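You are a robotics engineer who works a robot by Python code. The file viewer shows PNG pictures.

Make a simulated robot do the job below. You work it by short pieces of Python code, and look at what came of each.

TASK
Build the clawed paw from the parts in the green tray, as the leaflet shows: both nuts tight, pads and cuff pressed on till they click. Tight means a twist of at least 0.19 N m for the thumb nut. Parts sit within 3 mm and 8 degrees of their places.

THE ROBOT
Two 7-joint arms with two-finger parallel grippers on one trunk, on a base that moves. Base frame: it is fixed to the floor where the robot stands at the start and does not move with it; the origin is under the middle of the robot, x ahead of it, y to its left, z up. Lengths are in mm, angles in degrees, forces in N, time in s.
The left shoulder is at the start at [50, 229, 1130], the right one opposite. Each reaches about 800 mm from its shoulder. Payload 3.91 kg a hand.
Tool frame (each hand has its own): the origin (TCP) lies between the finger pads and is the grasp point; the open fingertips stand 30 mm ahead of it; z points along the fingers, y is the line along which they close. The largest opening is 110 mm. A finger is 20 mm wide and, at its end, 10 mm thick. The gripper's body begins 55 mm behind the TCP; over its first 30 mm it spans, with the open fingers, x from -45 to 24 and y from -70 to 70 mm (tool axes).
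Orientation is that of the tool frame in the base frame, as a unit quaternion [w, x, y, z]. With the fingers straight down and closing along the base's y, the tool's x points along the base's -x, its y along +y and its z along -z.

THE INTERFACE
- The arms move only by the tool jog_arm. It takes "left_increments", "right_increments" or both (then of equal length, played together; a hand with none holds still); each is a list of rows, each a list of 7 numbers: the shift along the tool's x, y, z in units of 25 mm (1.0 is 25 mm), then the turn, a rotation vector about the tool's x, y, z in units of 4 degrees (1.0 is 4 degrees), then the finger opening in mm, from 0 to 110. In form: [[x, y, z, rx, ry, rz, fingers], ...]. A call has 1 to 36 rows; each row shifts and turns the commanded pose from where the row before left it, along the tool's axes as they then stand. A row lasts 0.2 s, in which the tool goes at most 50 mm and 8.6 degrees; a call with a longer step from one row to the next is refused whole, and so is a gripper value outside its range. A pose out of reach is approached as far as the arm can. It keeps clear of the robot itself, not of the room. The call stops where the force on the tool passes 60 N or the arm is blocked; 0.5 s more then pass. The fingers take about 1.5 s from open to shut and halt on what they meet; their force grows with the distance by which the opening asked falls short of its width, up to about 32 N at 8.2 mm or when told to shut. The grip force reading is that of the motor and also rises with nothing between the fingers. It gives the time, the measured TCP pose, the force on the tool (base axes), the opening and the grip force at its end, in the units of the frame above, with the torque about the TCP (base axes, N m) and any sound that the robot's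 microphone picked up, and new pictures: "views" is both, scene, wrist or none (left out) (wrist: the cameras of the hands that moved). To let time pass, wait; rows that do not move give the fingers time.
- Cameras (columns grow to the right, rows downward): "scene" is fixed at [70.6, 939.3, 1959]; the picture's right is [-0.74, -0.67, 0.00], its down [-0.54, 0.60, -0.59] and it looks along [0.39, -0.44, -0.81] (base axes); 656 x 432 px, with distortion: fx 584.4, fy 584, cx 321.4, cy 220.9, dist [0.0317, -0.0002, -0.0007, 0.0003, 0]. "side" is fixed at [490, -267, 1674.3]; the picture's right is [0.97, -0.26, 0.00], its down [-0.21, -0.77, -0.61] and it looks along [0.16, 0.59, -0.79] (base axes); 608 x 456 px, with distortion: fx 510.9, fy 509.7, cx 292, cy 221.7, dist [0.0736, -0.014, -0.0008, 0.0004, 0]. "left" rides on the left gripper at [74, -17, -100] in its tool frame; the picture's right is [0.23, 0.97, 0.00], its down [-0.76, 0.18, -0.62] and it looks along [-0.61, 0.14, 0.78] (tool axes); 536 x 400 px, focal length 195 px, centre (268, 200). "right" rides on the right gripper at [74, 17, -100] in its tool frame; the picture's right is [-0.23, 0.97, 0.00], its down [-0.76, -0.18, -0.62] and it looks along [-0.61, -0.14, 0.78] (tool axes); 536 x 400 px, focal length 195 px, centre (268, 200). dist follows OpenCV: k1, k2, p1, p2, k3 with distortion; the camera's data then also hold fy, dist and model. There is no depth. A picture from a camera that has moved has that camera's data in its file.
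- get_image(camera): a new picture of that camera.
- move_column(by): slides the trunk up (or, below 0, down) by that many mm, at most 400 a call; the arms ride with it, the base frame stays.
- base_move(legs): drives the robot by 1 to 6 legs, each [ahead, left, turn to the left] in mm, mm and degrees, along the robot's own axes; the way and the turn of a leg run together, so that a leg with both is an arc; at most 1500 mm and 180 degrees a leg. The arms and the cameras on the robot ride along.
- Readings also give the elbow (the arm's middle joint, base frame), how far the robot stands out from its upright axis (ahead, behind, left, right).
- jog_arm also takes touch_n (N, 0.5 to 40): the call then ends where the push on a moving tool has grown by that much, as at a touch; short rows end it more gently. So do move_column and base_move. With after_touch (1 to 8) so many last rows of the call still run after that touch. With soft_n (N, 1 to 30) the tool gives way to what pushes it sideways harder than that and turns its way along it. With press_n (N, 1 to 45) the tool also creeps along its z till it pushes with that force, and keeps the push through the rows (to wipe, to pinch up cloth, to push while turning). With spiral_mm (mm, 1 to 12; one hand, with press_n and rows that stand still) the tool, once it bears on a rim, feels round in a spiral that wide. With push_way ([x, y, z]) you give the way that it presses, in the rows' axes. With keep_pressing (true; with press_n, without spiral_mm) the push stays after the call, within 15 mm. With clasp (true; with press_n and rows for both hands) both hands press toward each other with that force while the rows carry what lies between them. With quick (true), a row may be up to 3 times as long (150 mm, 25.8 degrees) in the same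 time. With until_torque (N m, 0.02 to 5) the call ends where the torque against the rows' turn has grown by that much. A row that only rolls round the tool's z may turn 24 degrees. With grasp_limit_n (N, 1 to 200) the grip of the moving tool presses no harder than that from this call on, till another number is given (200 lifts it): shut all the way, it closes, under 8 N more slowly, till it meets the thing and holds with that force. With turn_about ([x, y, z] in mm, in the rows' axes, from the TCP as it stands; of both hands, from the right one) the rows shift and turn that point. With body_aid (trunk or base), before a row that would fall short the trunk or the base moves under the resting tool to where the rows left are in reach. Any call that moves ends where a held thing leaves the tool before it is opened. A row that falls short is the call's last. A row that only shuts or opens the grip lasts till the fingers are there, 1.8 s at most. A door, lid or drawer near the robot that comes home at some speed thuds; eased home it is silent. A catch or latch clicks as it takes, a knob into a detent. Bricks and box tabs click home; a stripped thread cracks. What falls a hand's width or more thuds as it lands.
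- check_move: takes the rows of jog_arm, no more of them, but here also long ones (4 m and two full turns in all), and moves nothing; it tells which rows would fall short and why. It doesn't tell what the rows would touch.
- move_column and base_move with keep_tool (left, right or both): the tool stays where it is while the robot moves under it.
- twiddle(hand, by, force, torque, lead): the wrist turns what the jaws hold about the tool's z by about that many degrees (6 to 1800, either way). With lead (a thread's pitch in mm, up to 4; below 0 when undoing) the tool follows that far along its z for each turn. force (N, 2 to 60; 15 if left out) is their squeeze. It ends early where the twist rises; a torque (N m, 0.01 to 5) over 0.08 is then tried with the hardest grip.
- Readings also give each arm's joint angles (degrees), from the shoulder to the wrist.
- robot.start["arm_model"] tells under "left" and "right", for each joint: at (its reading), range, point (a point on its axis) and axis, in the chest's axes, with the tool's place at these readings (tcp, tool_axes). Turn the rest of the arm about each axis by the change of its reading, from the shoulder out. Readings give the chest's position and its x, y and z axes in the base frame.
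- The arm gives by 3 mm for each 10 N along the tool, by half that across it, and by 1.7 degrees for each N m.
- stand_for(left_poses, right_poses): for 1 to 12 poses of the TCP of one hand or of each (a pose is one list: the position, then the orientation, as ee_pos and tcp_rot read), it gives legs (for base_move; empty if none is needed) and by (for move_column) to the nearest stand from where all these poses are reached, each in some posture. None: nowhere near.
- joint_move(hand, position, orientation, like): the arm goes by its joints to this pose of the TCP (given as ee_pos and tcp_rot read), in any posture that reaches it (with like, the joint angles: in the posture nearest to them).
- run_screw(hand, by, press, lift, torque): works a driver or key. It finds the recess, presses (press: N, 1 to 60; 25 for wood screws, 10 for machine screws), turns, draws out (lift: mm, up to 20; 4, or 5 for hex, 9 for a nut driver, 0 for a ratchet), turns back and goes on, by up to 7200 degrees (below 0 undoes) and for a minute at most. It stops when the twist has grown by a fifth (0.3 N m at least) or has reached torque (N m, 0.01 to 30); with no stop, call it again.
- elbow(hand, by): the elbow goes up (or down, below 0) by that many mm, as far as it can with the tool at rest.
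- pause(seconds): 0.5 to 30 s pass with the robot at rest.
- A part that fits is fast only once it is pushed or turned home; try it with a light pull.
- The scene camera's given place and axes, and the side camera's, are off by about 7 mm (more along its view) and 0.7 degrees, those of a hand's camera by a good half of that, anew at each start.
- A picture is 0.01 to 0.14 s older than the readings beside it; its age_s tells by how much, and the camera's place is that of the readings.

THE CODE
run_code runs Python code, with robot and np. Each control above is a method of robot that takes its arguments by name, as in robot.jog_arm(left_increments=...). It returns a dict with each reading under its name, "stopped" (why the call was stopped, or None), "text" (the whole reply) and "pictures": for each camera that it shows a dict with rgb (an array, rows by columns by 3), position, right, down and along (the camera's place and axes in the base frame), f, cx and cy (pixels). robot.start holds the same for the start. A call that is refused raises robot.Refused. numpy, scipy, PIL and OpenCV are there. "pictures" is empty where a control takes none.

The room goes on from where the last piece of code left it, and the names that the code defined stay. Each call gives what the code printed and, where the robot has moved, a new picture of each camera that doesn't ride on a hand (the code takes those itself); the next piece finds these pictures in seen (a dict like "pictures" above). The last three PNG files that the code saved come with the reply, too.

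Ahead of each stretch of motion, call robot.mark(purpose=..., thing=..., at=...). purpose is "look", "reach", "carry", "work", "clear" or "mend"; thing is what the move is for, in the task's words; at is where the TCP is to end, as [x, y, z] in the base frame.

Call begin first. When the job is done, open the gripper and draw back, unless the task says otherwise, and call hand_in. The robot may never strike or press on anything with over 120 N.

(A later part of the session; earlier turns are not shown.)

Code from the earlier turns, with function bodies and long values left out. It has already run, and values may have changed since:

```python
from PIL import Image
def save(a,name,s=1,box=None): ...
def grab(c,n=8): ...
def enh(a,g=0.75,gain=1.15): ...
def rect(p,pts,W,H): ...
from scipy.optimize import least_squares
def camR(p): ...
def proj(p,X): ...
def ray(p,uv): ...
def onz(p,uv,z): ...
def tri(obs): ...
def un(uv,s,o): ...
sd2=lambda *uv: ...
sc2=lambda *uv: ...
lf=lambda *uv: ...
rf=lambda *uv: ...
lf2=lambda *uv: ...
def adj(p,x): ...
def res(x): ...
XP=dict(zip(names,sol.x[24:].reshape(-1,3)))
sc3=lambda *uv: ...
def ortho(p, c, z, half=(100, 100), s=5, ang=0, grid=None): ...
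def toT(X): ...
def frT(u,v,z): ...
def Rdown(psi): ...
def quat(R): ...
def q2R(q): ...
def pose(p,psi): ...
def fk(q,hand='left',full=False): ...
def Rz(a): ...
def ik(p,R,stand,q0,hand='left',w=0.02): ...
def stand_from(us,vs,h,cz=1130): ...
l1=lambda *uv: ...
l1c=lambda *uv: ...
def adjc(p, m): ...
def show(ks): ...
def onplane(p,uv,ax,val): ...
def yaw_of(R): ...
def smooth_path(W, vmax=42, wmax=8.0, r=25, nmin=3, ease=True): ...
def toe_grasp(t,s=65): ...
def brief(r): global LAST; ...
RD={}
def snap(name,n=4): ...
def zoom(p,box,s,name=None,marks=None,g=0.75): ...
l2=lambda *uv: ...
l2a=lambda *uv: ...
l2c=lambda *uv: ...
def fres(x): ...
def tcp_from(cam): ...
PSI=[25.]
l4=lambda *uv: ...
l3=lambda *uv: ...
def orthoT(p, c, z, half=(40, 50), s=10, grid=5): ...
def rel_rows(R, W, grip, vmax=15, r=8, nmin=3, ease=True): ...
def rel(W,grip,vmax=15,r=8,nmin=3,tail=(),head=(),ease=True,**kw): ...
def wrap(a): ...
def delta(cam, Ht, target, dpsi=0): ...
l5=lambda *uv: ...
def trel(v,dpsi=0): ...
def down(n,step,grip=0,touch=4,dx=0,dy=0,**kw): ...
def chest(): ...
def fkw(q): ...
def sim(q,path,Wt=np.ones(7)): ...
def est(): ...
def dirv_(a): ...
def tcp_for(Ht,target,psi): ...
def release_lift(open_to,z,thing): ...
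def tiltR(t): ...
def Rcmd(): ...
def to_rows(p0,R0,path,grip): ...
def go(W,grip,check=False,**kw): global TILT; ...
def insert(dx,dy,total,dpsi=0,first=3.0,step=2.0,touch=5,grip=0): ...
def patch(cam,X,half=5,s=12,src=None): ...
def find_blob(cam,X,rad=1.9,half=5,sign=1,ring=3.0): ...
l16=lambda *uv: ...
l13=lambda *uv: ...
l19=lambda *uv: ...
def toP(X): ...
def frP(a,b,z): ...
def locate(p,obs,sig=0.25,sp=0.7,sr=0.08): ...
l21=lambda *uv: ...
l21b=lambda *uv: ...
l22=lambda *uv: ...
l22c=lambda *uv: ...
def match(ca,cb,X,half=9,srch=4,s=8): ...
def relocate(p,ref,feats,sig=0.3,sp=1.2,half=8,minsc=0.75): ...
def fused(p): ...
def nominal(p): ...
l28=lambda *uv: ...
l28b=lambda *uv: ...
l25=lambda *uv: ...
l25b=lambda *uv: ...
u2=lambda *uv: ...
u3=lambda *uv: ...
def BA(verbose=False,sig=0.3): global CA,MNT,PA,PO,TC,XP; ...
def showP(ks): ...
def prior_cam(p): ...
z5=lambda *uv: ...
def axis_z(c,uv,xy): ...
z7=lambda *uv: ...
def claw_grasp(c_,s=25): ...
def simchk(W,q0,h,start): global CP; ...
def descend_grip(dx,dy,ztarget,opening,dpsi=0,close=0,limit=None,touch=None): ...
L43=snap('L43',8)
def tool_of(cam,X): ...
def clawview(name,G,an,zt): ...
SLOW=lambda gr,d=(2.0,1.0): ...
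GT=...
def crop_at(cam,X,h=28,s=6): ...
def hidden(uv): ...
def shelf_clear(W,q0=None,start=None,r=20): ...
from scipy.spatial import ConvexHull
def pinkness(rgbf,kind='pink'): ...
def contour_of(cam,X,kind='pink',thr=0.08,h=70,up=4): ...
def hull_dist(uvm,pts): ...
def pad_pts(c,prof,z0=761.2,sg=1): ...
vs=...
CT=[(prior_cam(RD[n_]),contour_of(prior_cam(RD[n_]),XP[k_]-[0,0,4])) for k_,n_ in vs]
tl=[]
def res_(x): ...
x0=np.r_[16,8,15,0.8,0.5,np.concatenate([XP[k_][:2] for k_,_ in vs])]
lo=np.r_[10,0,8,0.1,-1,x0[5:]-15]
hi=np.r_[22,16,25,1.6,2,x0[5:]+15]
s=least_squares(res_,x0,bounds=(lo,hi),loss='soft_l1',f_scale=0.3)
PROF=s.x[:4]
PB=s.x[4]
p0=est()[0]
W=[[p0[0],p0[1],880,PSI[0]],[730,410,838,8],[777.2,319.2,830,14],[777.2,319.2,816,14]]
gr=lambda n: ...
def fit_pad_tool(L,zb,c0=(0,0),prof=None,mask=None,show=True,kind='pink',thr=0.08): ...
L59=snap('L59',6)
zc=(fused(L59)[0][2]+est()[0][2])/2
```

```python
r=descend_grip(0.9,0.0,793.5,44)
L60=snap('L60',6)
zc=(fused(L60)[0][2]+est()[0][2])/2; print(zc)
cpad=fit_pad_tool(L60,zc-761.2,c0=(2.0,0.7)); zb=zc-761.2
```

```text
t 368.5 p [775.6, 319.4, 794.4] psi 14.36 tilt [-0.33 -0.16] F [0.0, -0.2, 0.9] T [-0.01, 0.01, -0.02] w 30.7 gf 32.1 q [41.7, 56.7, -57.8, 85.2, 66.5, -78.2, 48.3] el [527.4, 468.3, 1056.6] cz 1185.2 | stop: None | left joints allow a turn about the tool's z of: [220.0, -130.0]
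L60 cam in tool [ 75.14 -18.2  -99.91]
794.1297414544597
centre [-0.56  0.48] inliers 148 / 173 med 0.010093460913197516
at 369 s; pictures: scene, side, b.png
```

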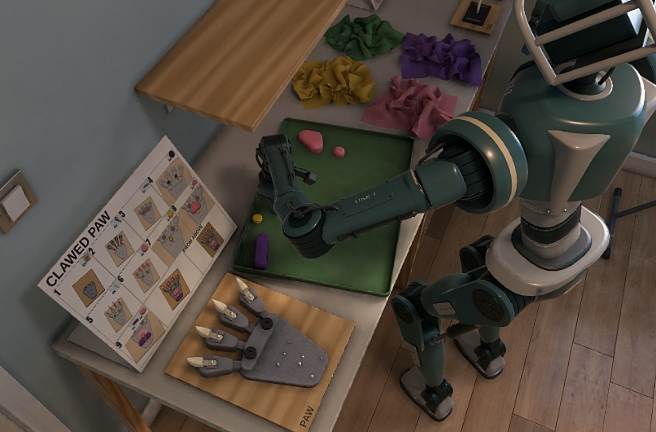

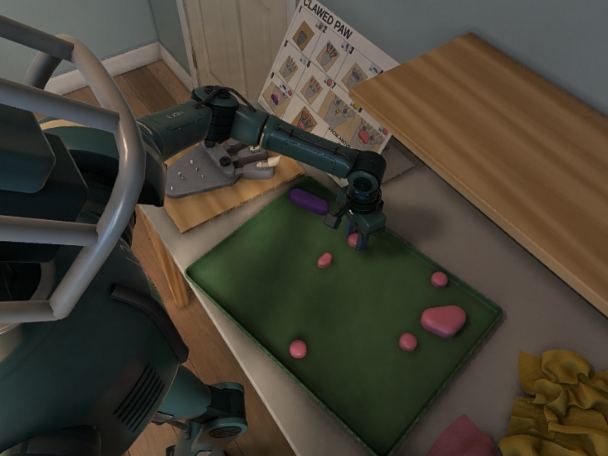

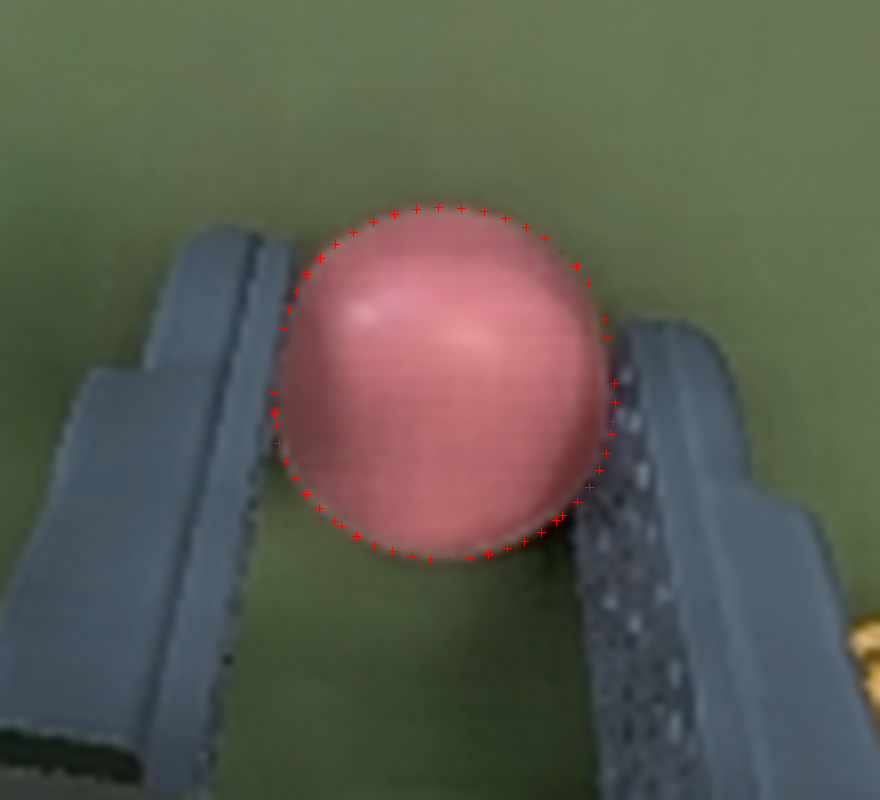

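```python
PH=np.array([-0.56,0.48,32.9]); ps=40
xy=tcp_for(PH,GT['G1'],ps); print(xy)
p0=est()[0]
robot.mark(purpose='carry',thing='toe pad',at=[float(xy[0]),float(xy[1]),832.3])
W=[[p0[0]-2,p0[1]+1,828,PSI[0]],[700,410,842,18],[600,540,876,28],[xy[0],xy[1],878,ps],[xy[0],xy[1],852,ps]]
print(shelf_clear(W)[0])
r=go(W,0,r=20,tail=SLOW(0))
L61=snap('L61',8); save(enh(L61['rgb']),'a.png',2.5)
P_,R_=fused(L61); print(P_,est()[0]); c61=prior_cam(L61); print(tool_of(c61,GT['G1']))
zc=(P_[2]+est()[0][2])/2
cpad=fit_pad_tool(L61,32.9,c0=(2.0,0.7),show=False,thr=0.17)
Image.fromarray(np.hstack([orthoT(L61,(15,0),zc-799.4,half=(30,45),s=10,grid=5),orthoT(L43,(40,0),848.5-799.4,half=(30,45),s=10,grid=5)])).save('b.png')
```

```text
[565.78 721.67]
[101.  82.  81.  84.  99. 124. 155. 189. 224. 257. 292. 327. 360. 372. 371.]
t 372.0 p [568.0, 723.3, 850.1] psi 39.77 tilt [-0.25  0.03] F [0.0, 0.4, -0.8] T [0.02, -0.02, -0.03] w 30.7 gf 31.8 q [32.7, 99.6, -84.1, 61.6, 128.0, -52.6, -0.6] el [391.5, 553.9, 1211.2] cz 1184.9 | stop: None | left joints allow a turn about the tool's z of: [170.0, -180.0]
L61 cam in tool [  74.52  -17.4  -100.83]
[567.7  722.94 850.26] [567.88 723.36 849.63]
[ 1.64  0.63 40.26]
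centre [-0.1   0.54] inliers 103 / 192 med -0.42623337353190327
at 372 s; pictures: scene, side, a.png, b.png
```

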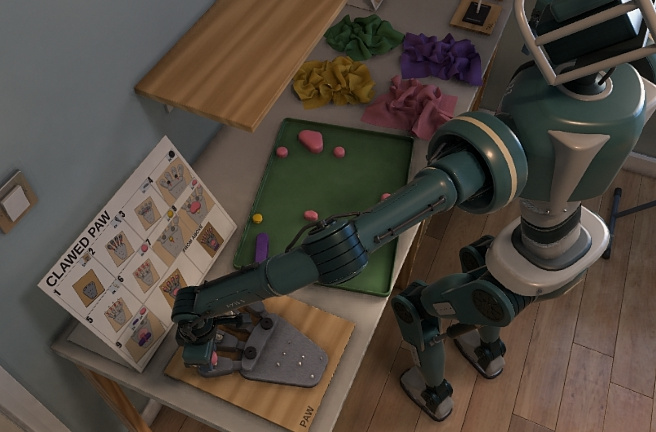

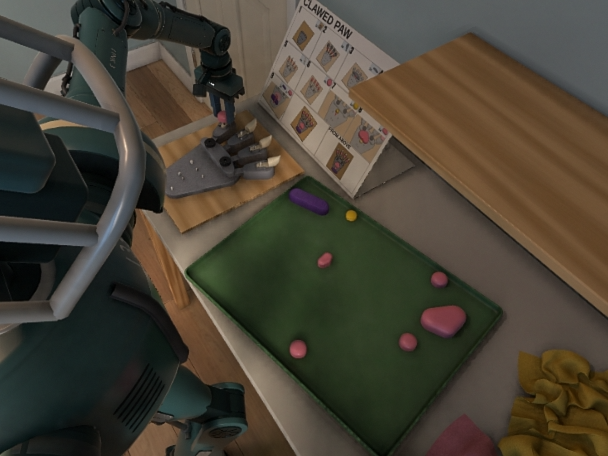

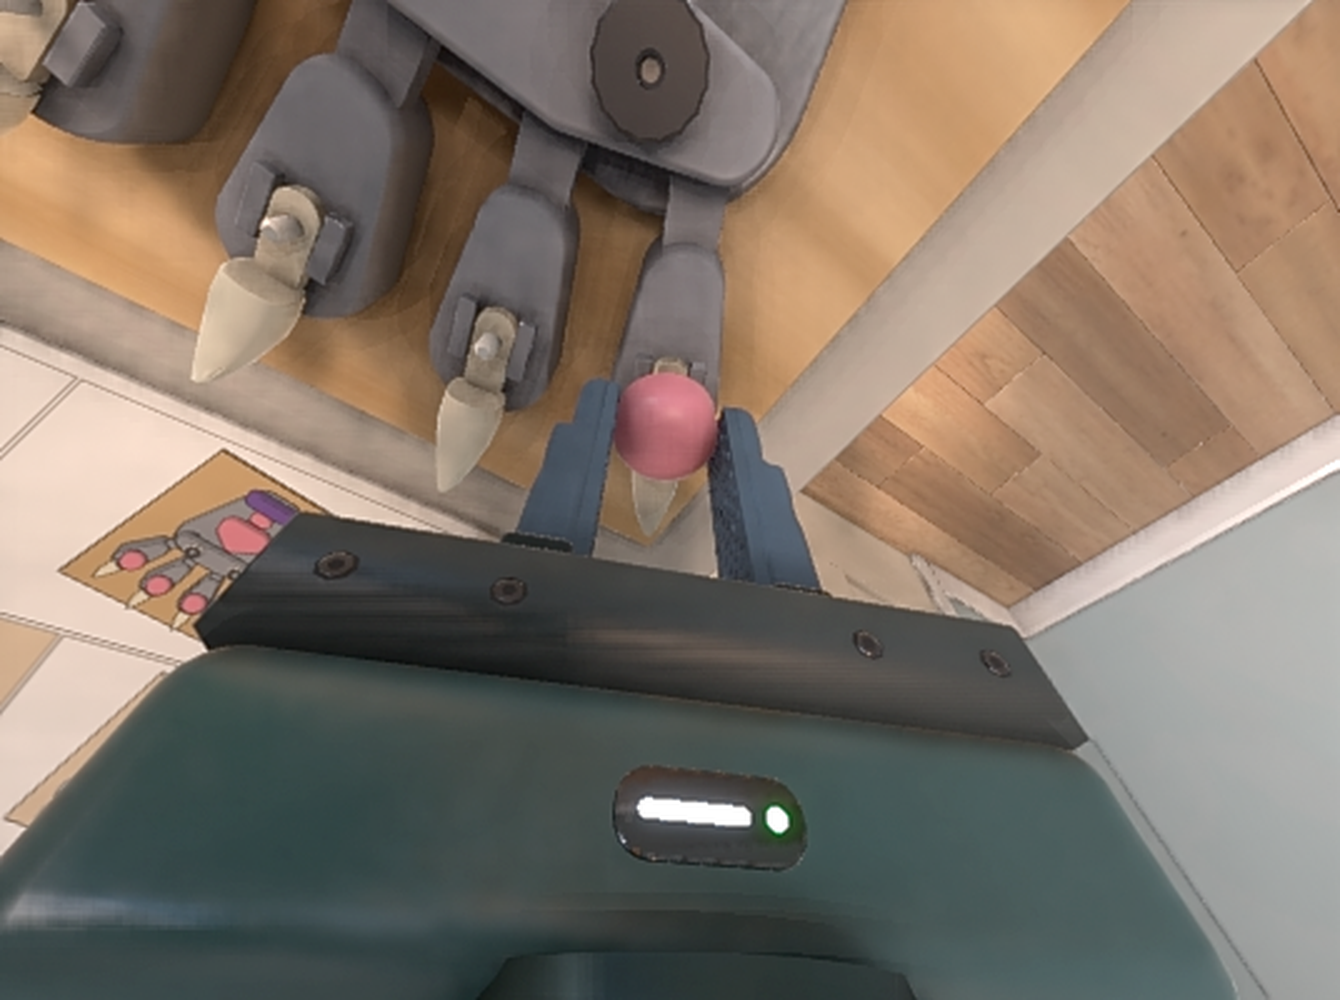

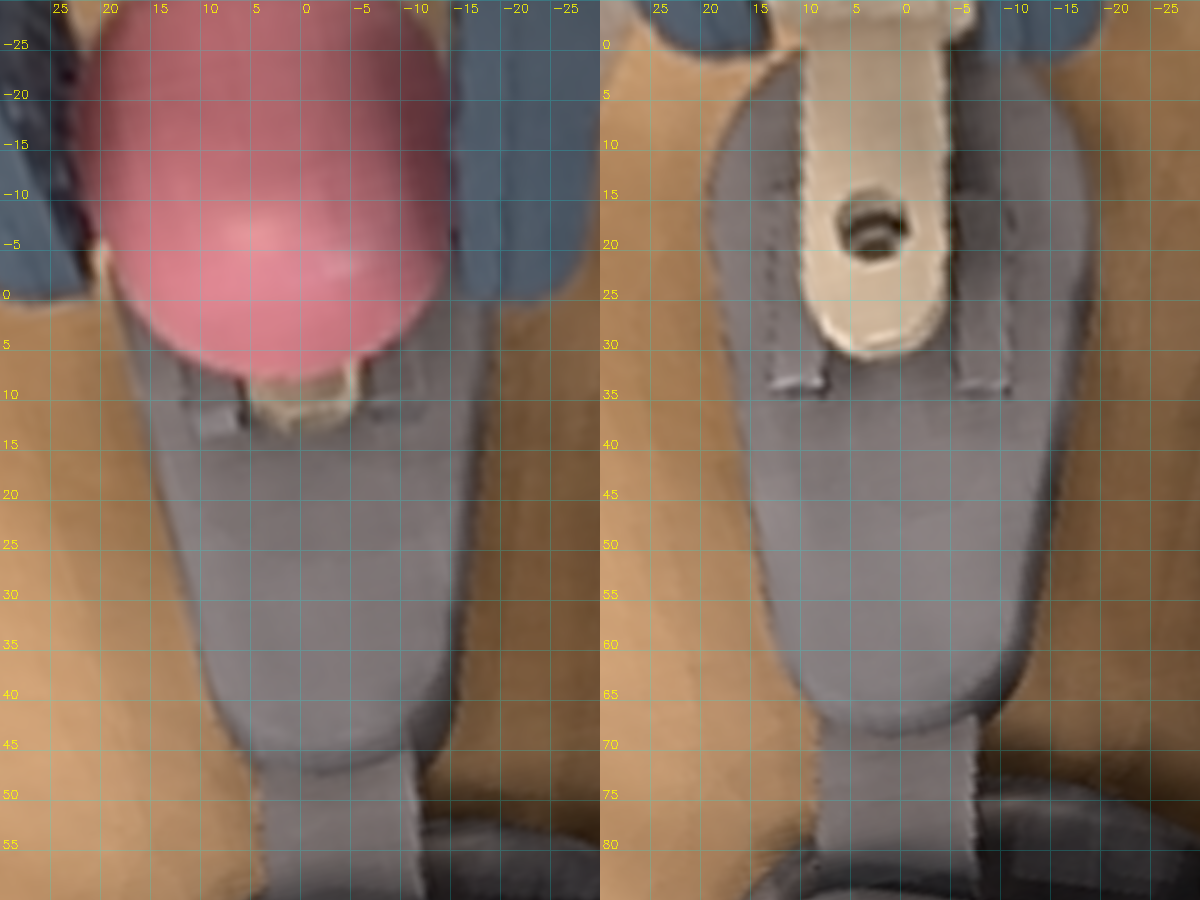

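```python
r=insert(1.5,0.0,20,first=4,step=2,touch=4)
print(est()[0], r['text'])
```

```text
t 374.7 p [565.4, 721.5, 833.4] psi 39.77 tilt [-0.25  0.03] F [0.5, 1.9, -1.2] T [0.02, -0.08, 0.04] w 30.7 gf 31.4 q [32.2, 97.9, -85.8, 60.6, 129.5, -50.6, -1.5] el [398.9, 551.3, 1204.6] cz 1184.8 | stop: stopped in row 11 (left hand): the force on the tool changed by as much as was asked; the commanded pose now lies on the row's line, as far along as the tool got | left joints allow a turn about the tool's z of: [170.0, -170.0] / heard: snap / stopped in row 11 (left hand): the force on the tool changed by as much as was asked; the commanded pose now lies on the row's line, as far along as the tool got
[565.58 721.81 833.25] time_s: 374.7
left_ee_pos: [565.4, 721.5, 833.4]
left_tcp_rot: [-0.002, -0.34, 0.94, 0.001]
left_contact_force: [0.5, 1.9, -1.2]
left_ft_torque: [0.02, -0.08, 0.04]
left_grip_width: 30.7
left_grip_force: 31.4
left_joint angles: [32.2, 97.9, -85.8, 60.6, 129.5, -50.6, -1.5]
left_elbow: [398.9, 551.3, 1204.6]
right_ee_pos: [493.2, -317.6, 1101.2]
right_tcp_rot: [-0.001, 0.09, 0.996, 0.0]
right_contact_force: [0.5, -0.5, 0.8]
right_ft_torque: [-0.01, -0.02, 0.03]
right_grip_width: 110.1
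right_grip_force: 0.0
right_joint angles: [90.9, 79.5, -65.5, 134.7, -71.4, 107.7, -121.8]
right_elbow: [286.5, -517.8, 1195.8]
left joints allow a turn about the tool's z of: [170.0, -170.0]
trunk travel left (down, up): [-405.0, 98.0]
robot x, y, heading: [259.2, 31.0, -10.2]
stands out: [337.0, 295.0, 791.0, 595.0]
chest position: [262.2, 29.6, 1184.8]
chest axes: [[0.9836, -0.1806, 0.0], [0.1806, 0.9836, -0.0003], [0.0, 0.0003, 1.0]]
heard: snap
stopped in row 11 (left hand): the force on the tool changed by as much as was asked; the commanded pose now lies on the row's line, as far along as the tool got
at 375 s; pictures: scene, side
```

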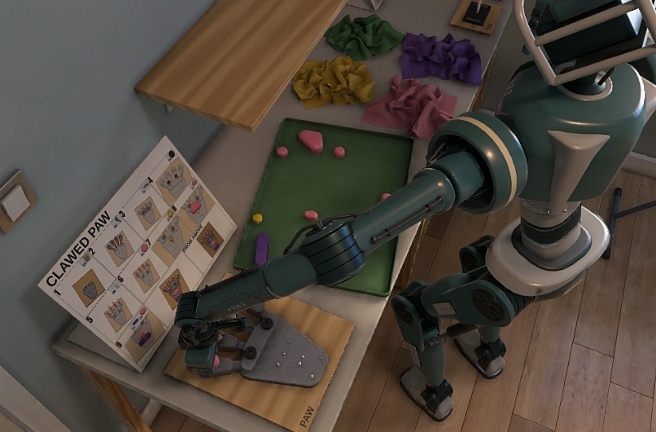

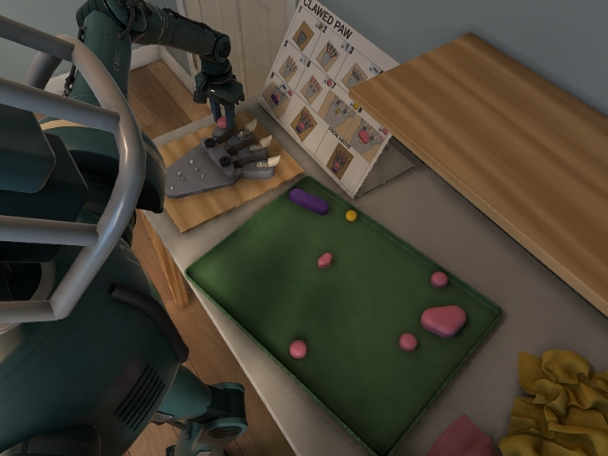

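```python
def press_pull(thing,dn=3.5,up=1.0,grip=0):
    p0=est()[0]
    robot.mark(purpose='work',thing=thing,at=[float(p0[0]),float(p0[1]),float(p0[2])])
    z=lambda d:[0,0,d/25,0,0,0,grip]
    r1=brief(robot.jog_arm(left_increments=[z(dn*0.6),z(dn*0.4),z(0),z(0)],views='none'))
    r2=brief(robot.jog_arm(left_increments=[z(-dn*0.8),z(-dn*0.2-up),z(0),z(0),z(0)],views='none'))
    return r2
r=press_pull('toe pad')
L62=snap('L62',4); save(enh(L62['rgb']),'a.png',2.5)
```

```text
t 375.5 p [565.5, 721.5, 833.4] psi 39.77 tilt [-0.15  0.07] F [-0.9, 1.5, 6.0] T [-0.11, -0.01, -0.03] w 30.7 gf 32.0 q [32.2, 97.7, -85.8, 60.2, 129.6, -50.7, -1.6] el [398.6, 550.3, 1202.9] cz 1185.0 | stop: None | left joints allow a turn about the tool's z of: [170.0, -170.0]
t 376.6 p [565.6, 721.3, 833.4] psi 39.62 tilt [-0.25  0.03] F [-0.5, 3.9, -4.1] T [0.02, -0.13, -0.03] w 30.7 gf 32.3 q [32.2, 98.0, -85.7, 60.8, 129.3, -50.6, -1.4] el [396.2, 550.8, 1206.0] cz 1185.1 | stop: None | left joints allow a turn about the tool's z of: [170.0, -170.0]
L62 cam in tool [  73.48  -16.86 -101.33]
at 377 s; pictures: scene, side, a.png
```

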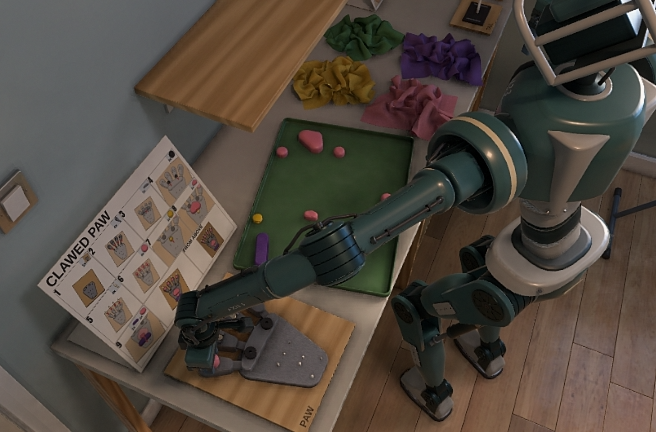

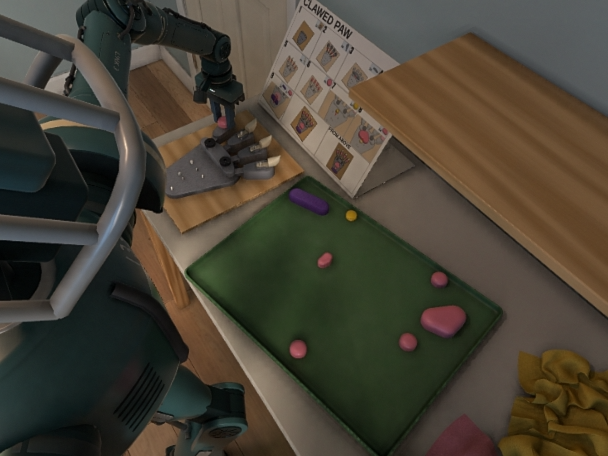

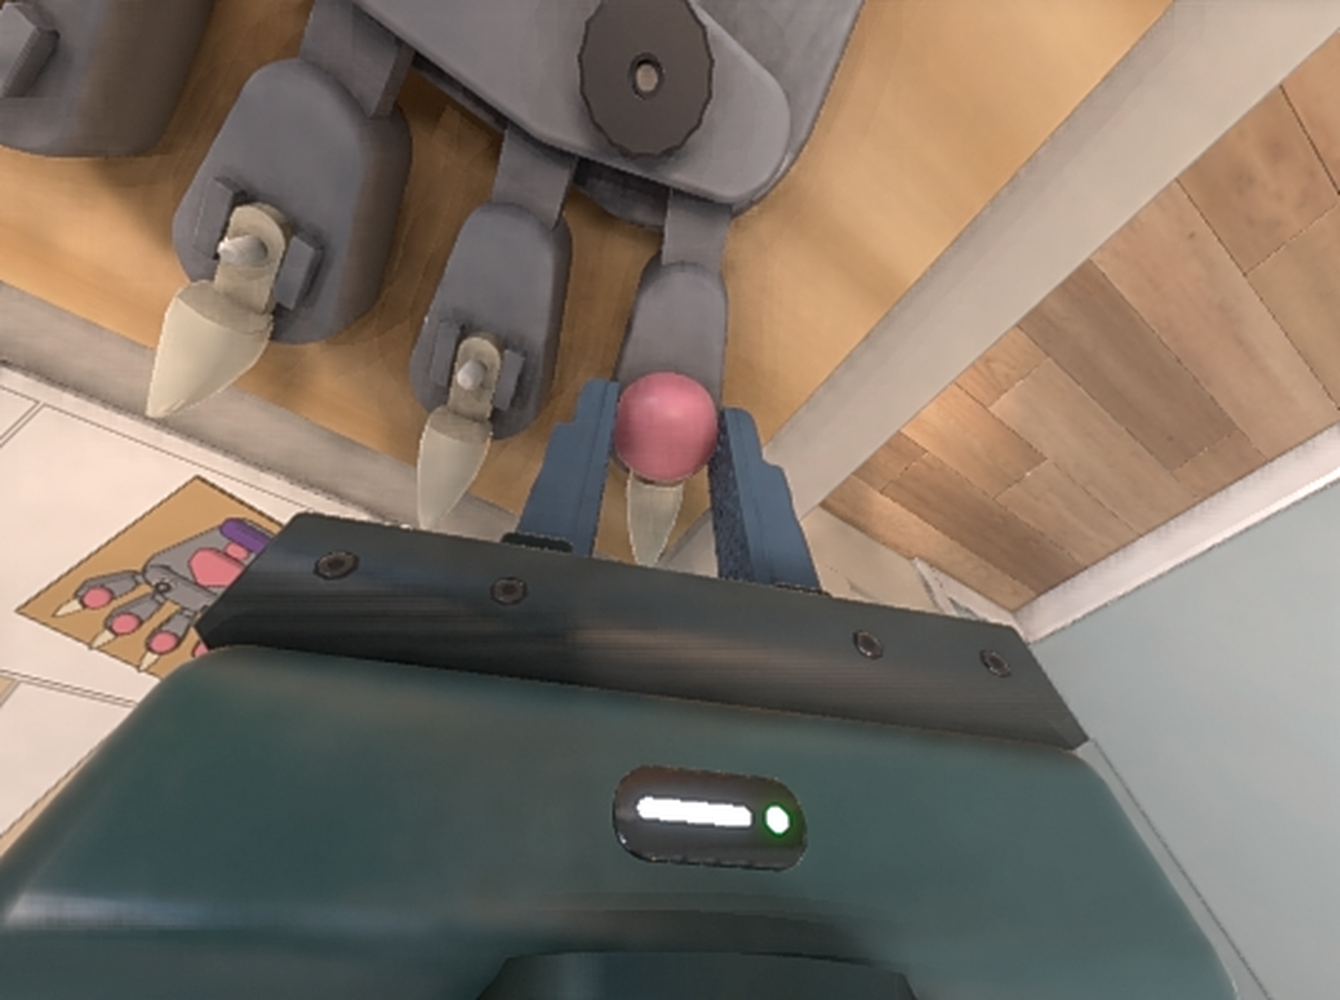

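```python
def fit_pad_world(k_,n_,prof=None,kind='pink',thr=0.08):
    prof=PROF if prof is None else prof
    c=prior_cam(RD[n_]); ct=contour_of(c,XP[k_]-[0,0,4],kind=kind,thr=thr)
    if ct is None: return None
    s=least_squares(lambda x: hull_dist(proj(c,pad_pts(x,prof)),ct)-PB,XP[k_][:2],loss='cauchy',f_scale=0.4)
    print(k_,n_,s.x,int((np.abs(s.fun)<0.6).sum()),len(ct)); return s.x
for n_ in ['L59','L60','L57','L58','L51']:
    try: fit_pad_world('p2',n_)
    except Exception as e: print(n_,'ERR',e)
p0=est()[0]
W=[[p0[0],p0[1],886,PSI[0]],[640,520,874,30],[740,360,832,22],[907,181,824,18.6],[907,181,816,18.6]]
print(shelf_clear(W))
rows=go(W,44,check=True,r=20,tail=SLOW(44))
```

```text
p2 L59 [908.24 180.68] 136 144
p2 L60 [907.66 179.98] 145 157
p2 L57 [909.42 177.86] 78 80
L51 ERR index 283 is out of bounds for axis 1 with size 244
(array([371., 373., 344., 304., 265., 226., 189., 152., 119.,  93.,  81.,  82.,  80.,  78.,  78.,  77.,  74.,  71.,  75.]), array([ 62.13,  19.96, -58.94,  38.57,  58.05, -81.7 ,  42.7 ]))
21 every row is in reach
at 377 s; pictures: scene, side
```

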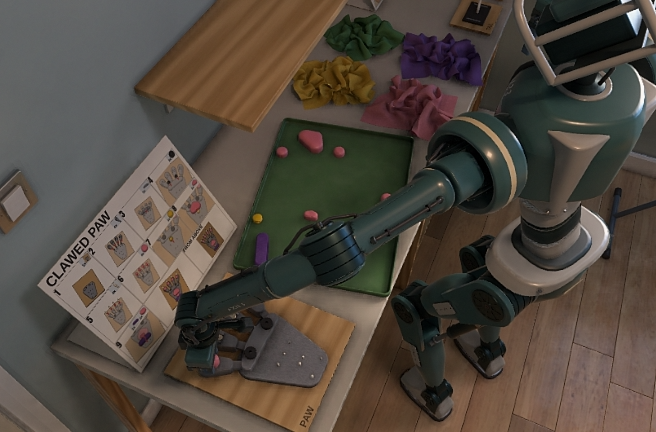

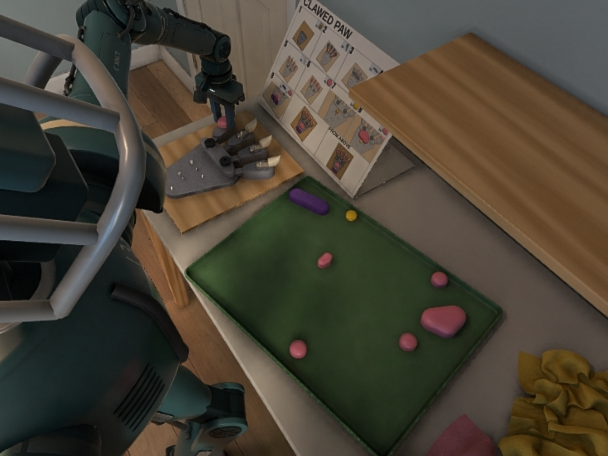

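```python
release_lift(42,886,'toe pad')
p0=est()[0]
robot.mark(purpose='reach',thing='toe pad',at=[908,180.3,793.5])
W=[[p0[0],p0[1],886,PSI[0]],[640,520,874,30],[740,360,830,22],[908,180.3,822,18.6],[908,180.3,817,18.6]]
r=go(W,42,r=20,tail=SLOW(42))
L63=snap('L63',6); save(enh(L63['rgb']),'a.png',2.5)
zc=(fused(L63)[0][2]+est()[0][2])/2; print(zc)
cpad=fit_pad_tool(L63,zc-761.2,c0=(2.0,0.7))
```

```text
t 378.1 p [565.7, 721.3, 833.4] psi 39.62 tilt [-0.11 -0.04] F [-0.2, -0.6, 0.4] T [-0.01, 0.03, -0.04] w 42.6 gf 0.1 q [32.2, 97.8, -85.8, 60.5, 129.6, -50.7, -1.7] el [396.2, 550.8, 1206.0] cz 1185.2 | stop: None | left joints allow a turn about the tool's z of: [170.0, -170.0]
t 382.5 p [908.7, 181.4, 817.6] psi 18.76 tilt [-0.02  0.11] F [-0.6, 0.0, -0.8] T [0.0, 0.02, 0.04] w 42.6 gf 0.1 q [62.6, 20.2, -58.7, 38.9, 58.0, -82.5, 42.9] el [631.8, 287.3, 1057.6] cz 1184.9 | stop: None | left joints allow a turn about the tool's z of: [210.0, -130.0]
L63 cam in tool [ 72.96 -17.26 -99.76]
817.2065511816857
centre [1.65 1.26] inliers 143 / 156 med -0.02831056900077944
at 383 s; pictures: scene, side, a.png, b.png
```

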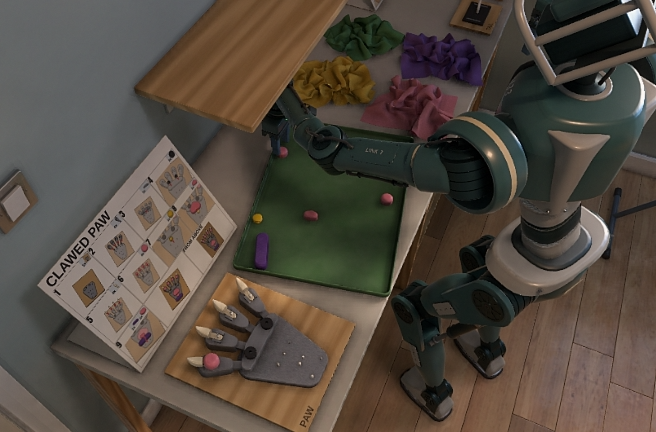

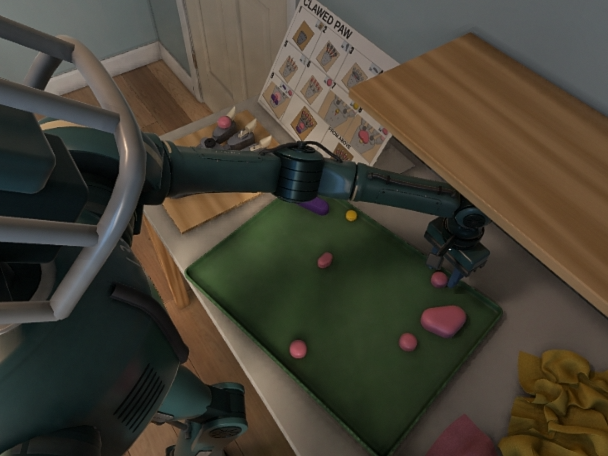

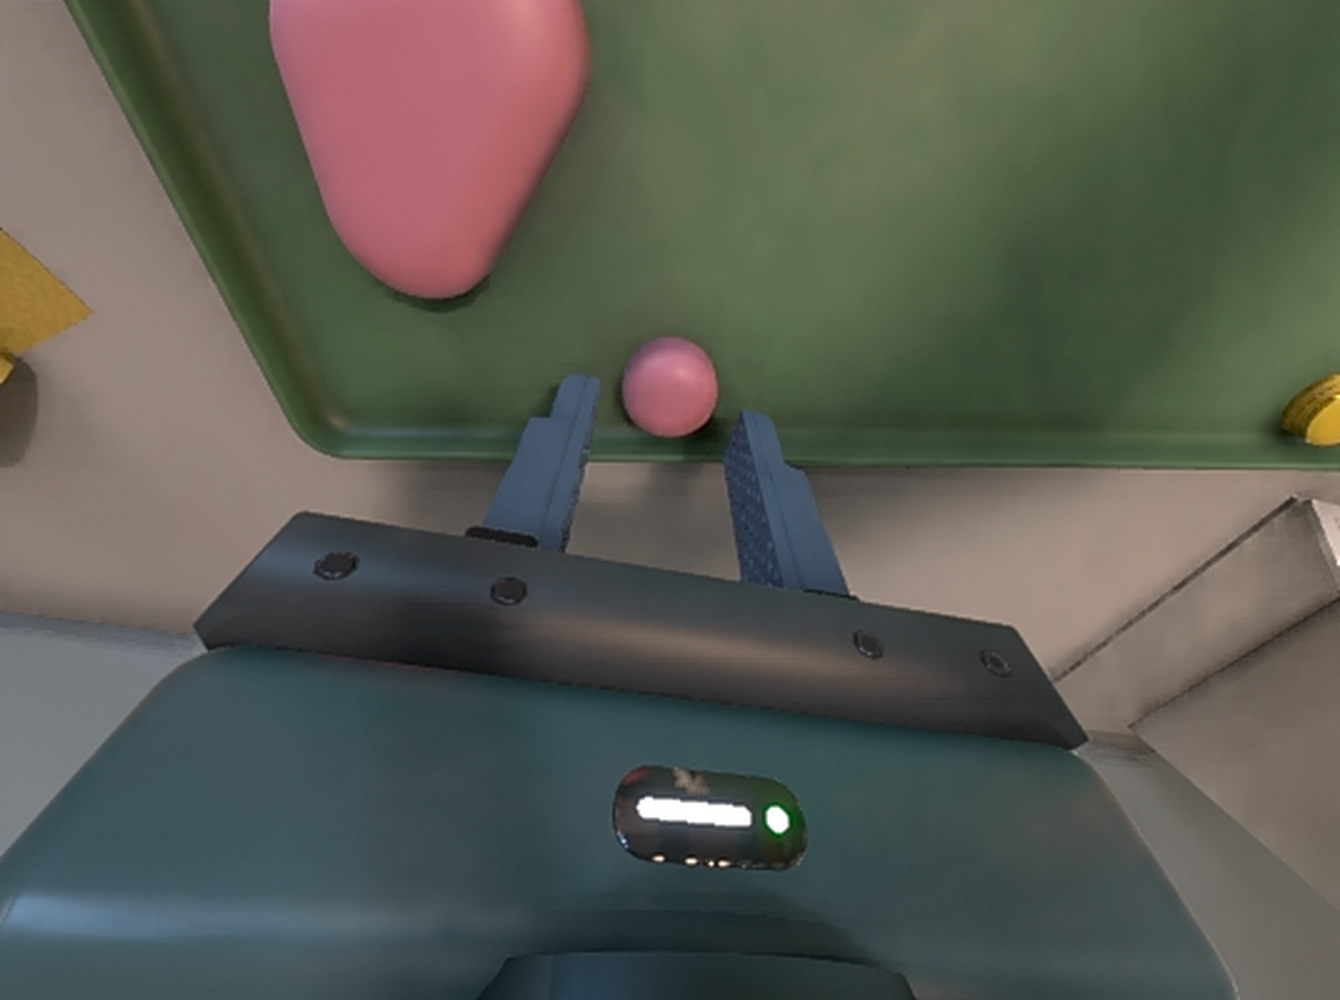

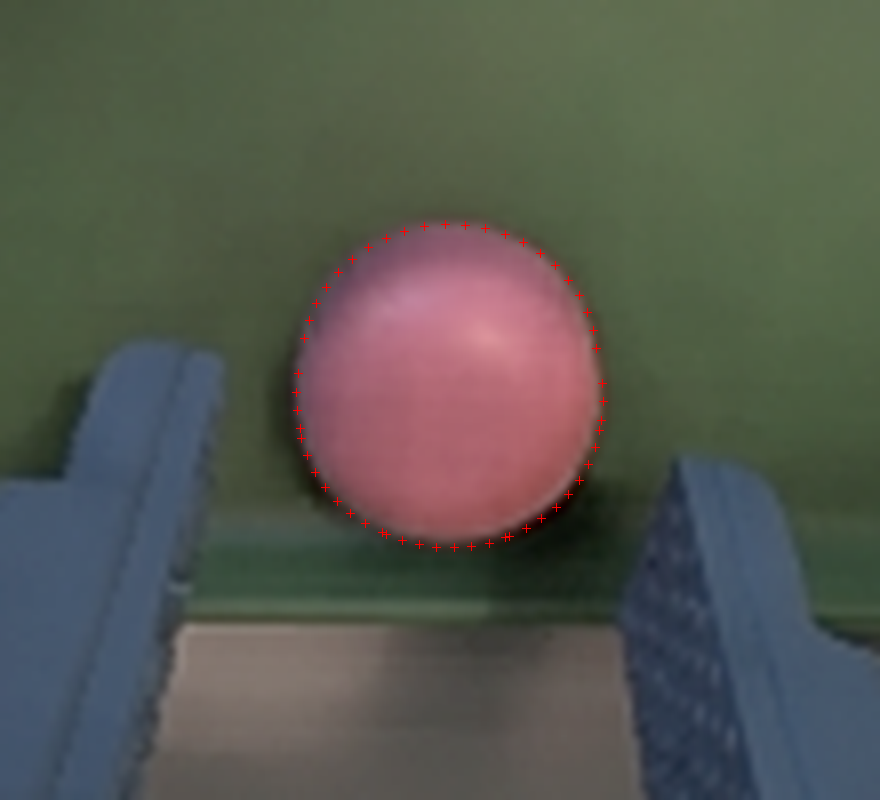

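```python
r=descend_grip(1.4,0.8,793.8,42)
L64=snap('L64',6)
zc=(fused(L64)[0][2]+est()[0][2])/2; print(zc)
cpad=fit_pad_tool(L64,zc-761.2,c0=(2.0,0.7)); zb=zc-761.2
```

```text
t 384.6 p [910.2, 181.0, 794.8] psi 18.76 tilt [0. 0.] F [-0.1, -0.5, 1.9] T [0.02, 0.04, 0.01] w 30.4 gf 32.1 q [61.7, 17.9, -58.6, 33.6, 57.5, -79.0, 40.6] el [630.9, 272.4, 1050.4] cz 1184.9 | stop: None | left joints allow a turn about the tool's z of: [210.0, -130.0]
L64 cam in tool [ 75.54 -16.27 -98.9 ]
794.0079833868567
centre [0.87 0.76] inliers 145 / 176 med -0.010398399628768873
at 385 s; pictures: scene, side, b.png
```

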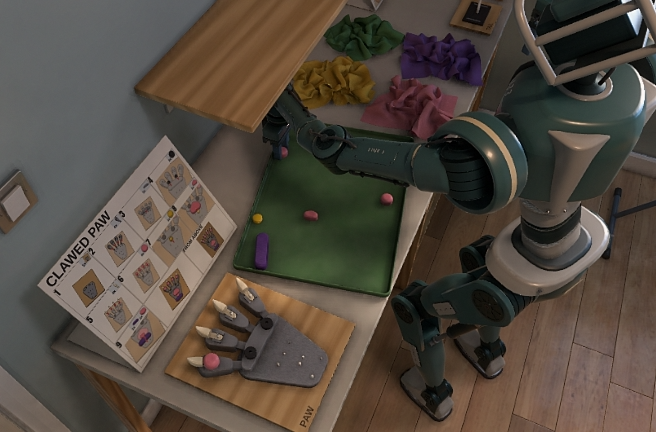

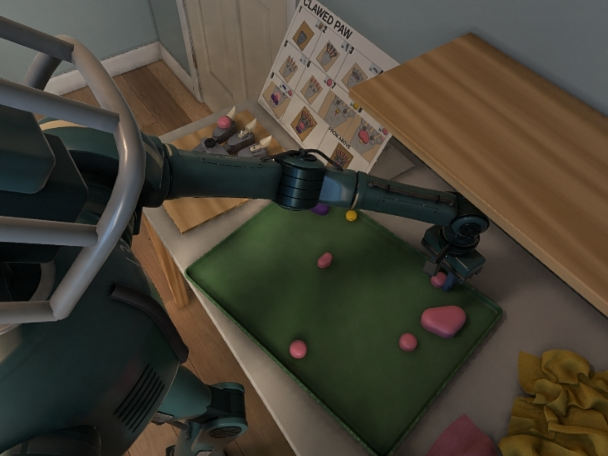

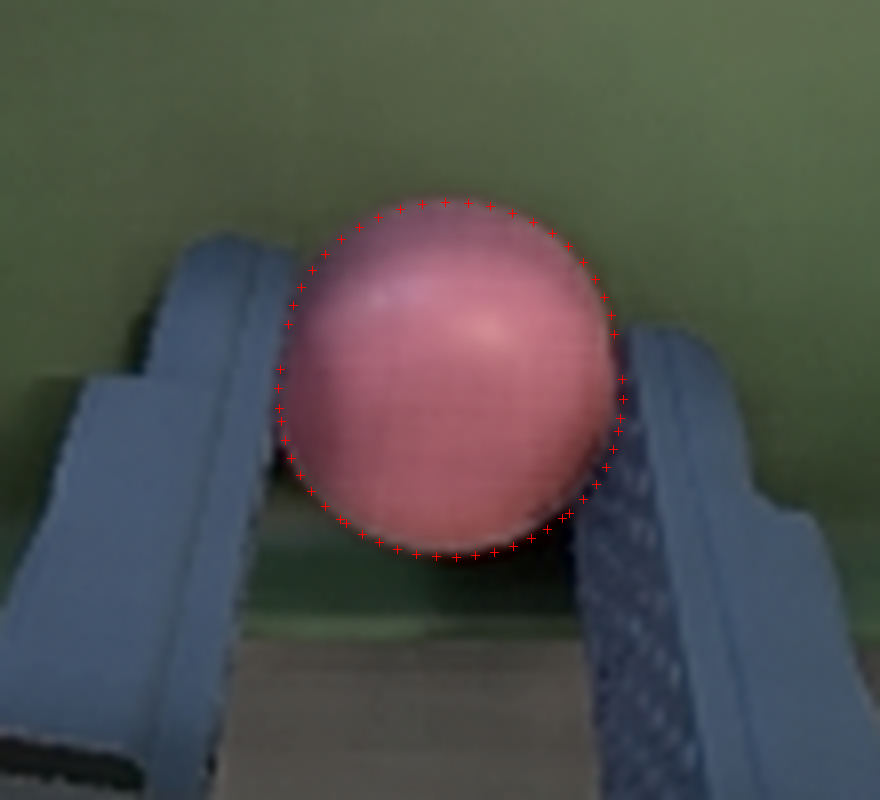

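```python
PH=np.array([1.1,0.45,33.1]); ps=27
xy=tcp_for(PH,GT['G2'],ps); print(xy)
p0=est()[0]
robot.mark(purpose='carry',thing='toe pad',at=[float(xy[0]),float(xy[1]),833.5])
W=[[p0[0]-3,p0[1],820,PSI[0]],[735,350,832,21],[625,500,874,24],[xy[0],xy[1],878,ps],[xy[0],xy[1],852,ps]]
print(shelf_clear(W)[0])
r=go(W,0,r=20,tail=SLOW(0))
def padview(name,G):
    L=snap(name,8); P_,R_=fused(L); print(P_,est()[0]); c=prior_cam(L); print('peg by camera pose',tool_of(c,GT[G]),'by est',est()[1].T@(GT[G]-est()[0]))
    zc=(P_[2]+est()[0][2])/2
    save(enh(L['rgb']),'a.png',2.5)
    Image.fromarray(np.hstack([orthoT(L,(10,0),zc-799.4,half=(20,20),s=15,grid=2),orthoT(L61,(10,0),850-799.4,half=(20,20),s=15,grid=2)])).save('b.png')
    return L,c
L65,c65=padview('L65','G2')
```

```text
[602.18 675.4 ]
[ 82.  76.  79.  80.  80.  81.  84.  86.  90. 108. 137. 170. 202. 234. 269. 305. 325. 326.]
t 388.9 p [601.6, 677.2, 847.5] psi 26.93 tilt [-0.36  0.03] F [-0.2, -0.1, 0.4] T [0.05, 0.01, 0.0] w 30.4 gf 32.3 q [28.1, 100.1, -74.6, 71.2, 118.6, -51.6, -0.1] el [396.8, 550.5, 1215.6] cz 1183.3 | stop: None | left joints allow a turn about the tool's z of: [170.0, -170.0]
L65 cam in tool [ 74.84 -17.88 -99.16]
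[601.2  676.56 846.81] [601.15 677.1  847.1 ]
peg by camera pose [ 0.58 -1.11 36.81] by est [ 0.77 -1.64 37.1 ]
at 389 s; pictures: scene, side, a.png, b.png
```

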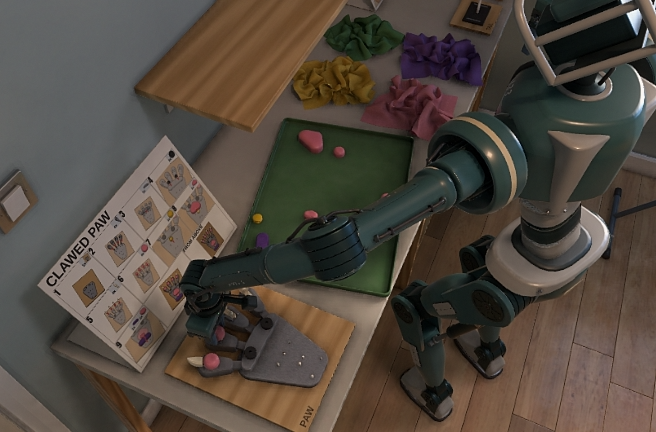

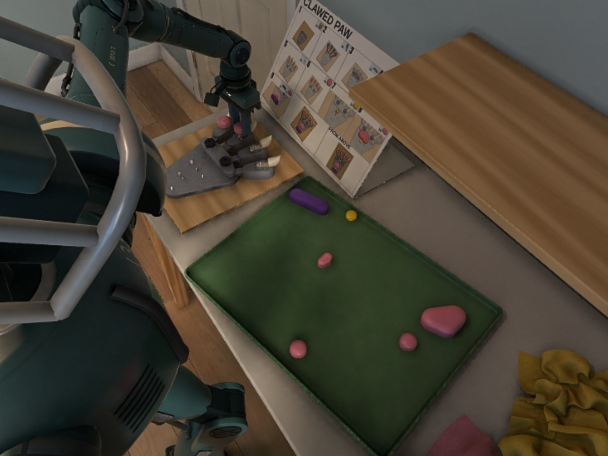

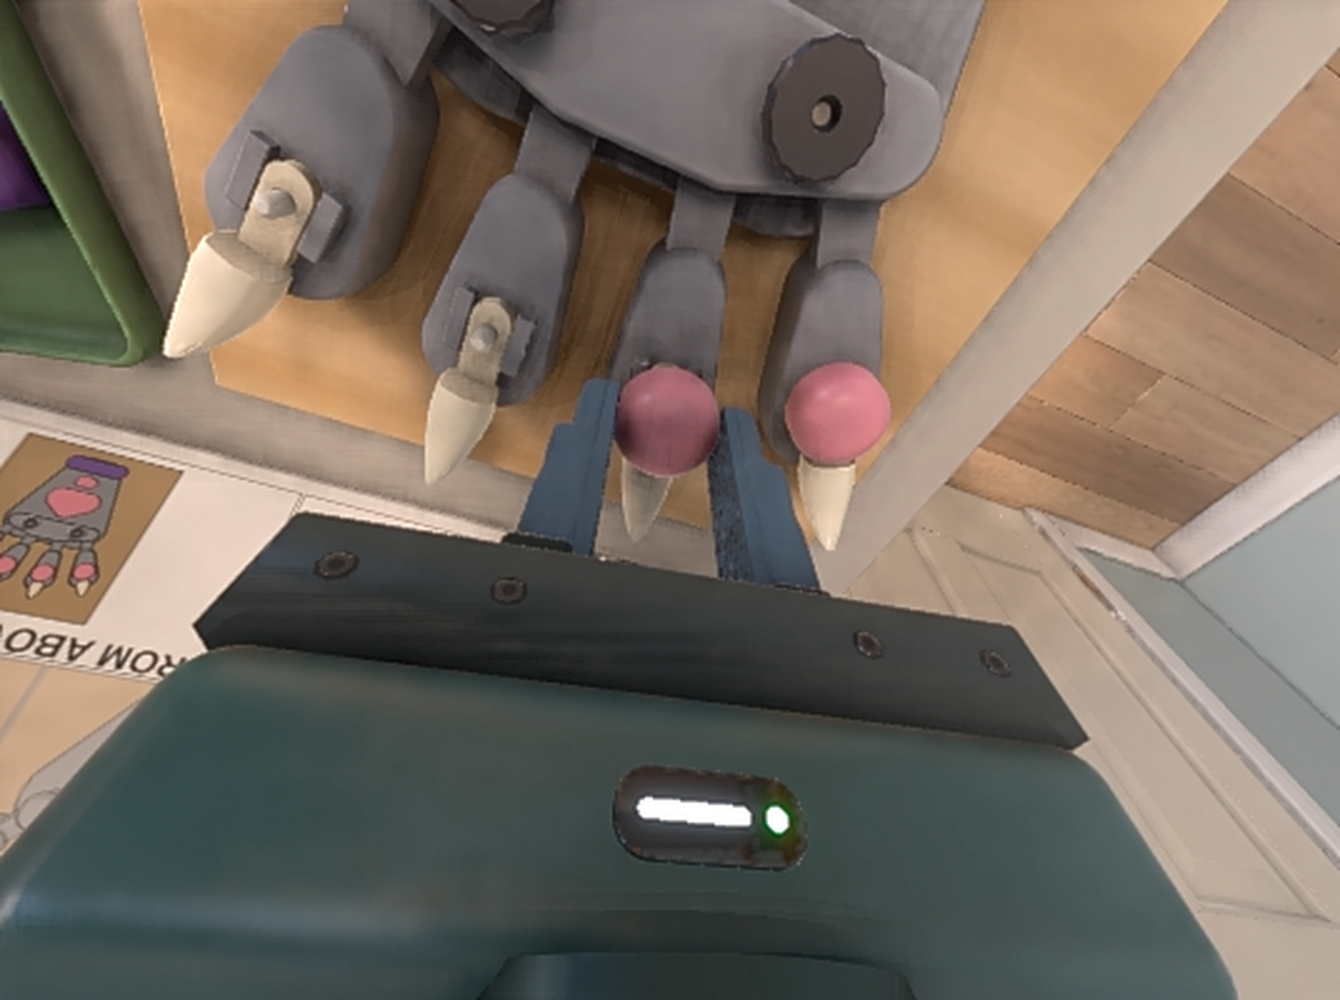

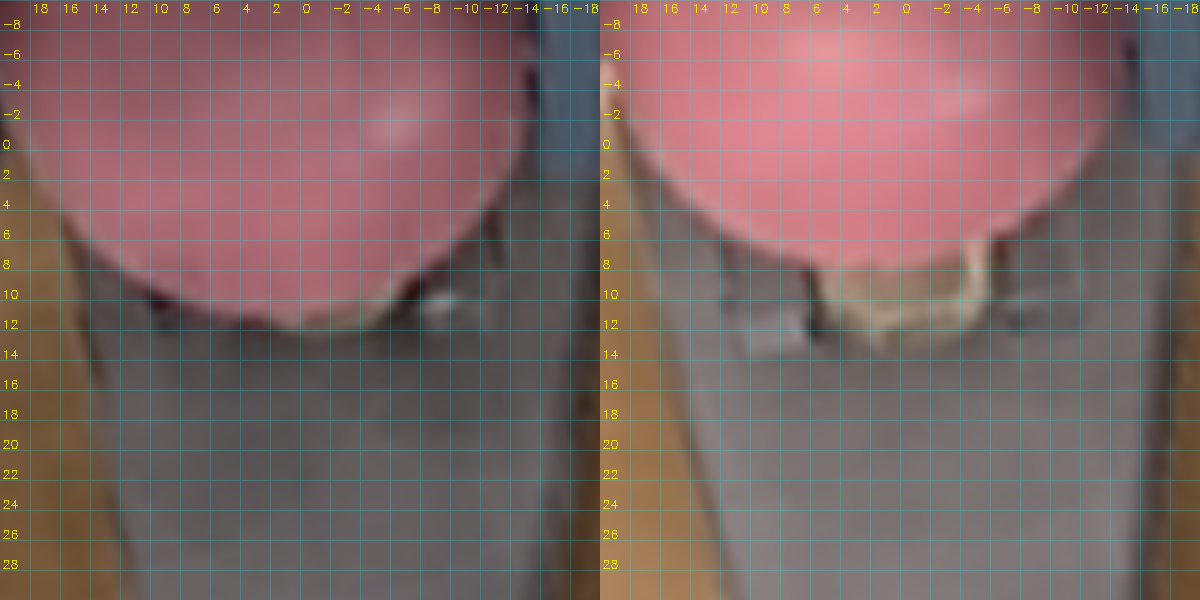

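```python
robot.mark(purpose='work',thing='toe pad',at=[float(xy[0]),float(xy[1]),833.5])
r=insert(-0.3,-1.3,17.5,first=2.5,step=2,touch=4)
print(est()[0])
```

```text
t 391.6 p [602.2, 675.8, 834.5] psi 26.82 tilt [-0.14  0.08] F [-0.7, 0.0, 0.9] T [0.02, -0.05, 0.03] w 30.4 gf 31.7 q [27.6, 98.2, -75.2, 69.9, 118.7, -50.3, -0.3] el [403.7, 552.5, 1208.4] cz 1183.3 | stop: stopped in row 11 (left hand): the force on the tool changed by as much as was asked; the commanded pose now lies on the row's line, as far along as the tool got | left joints allow a turn about the tool's z of: [170.0, -170.0] / heard: snap / stopped in row 11 (left hand): the force on the tool changed by as much as was asked; the commanded pose now lies on the row's line, as far along as the tool got
[602.06 675.62 833.36]
at 392 s; pictures: scene, side
```

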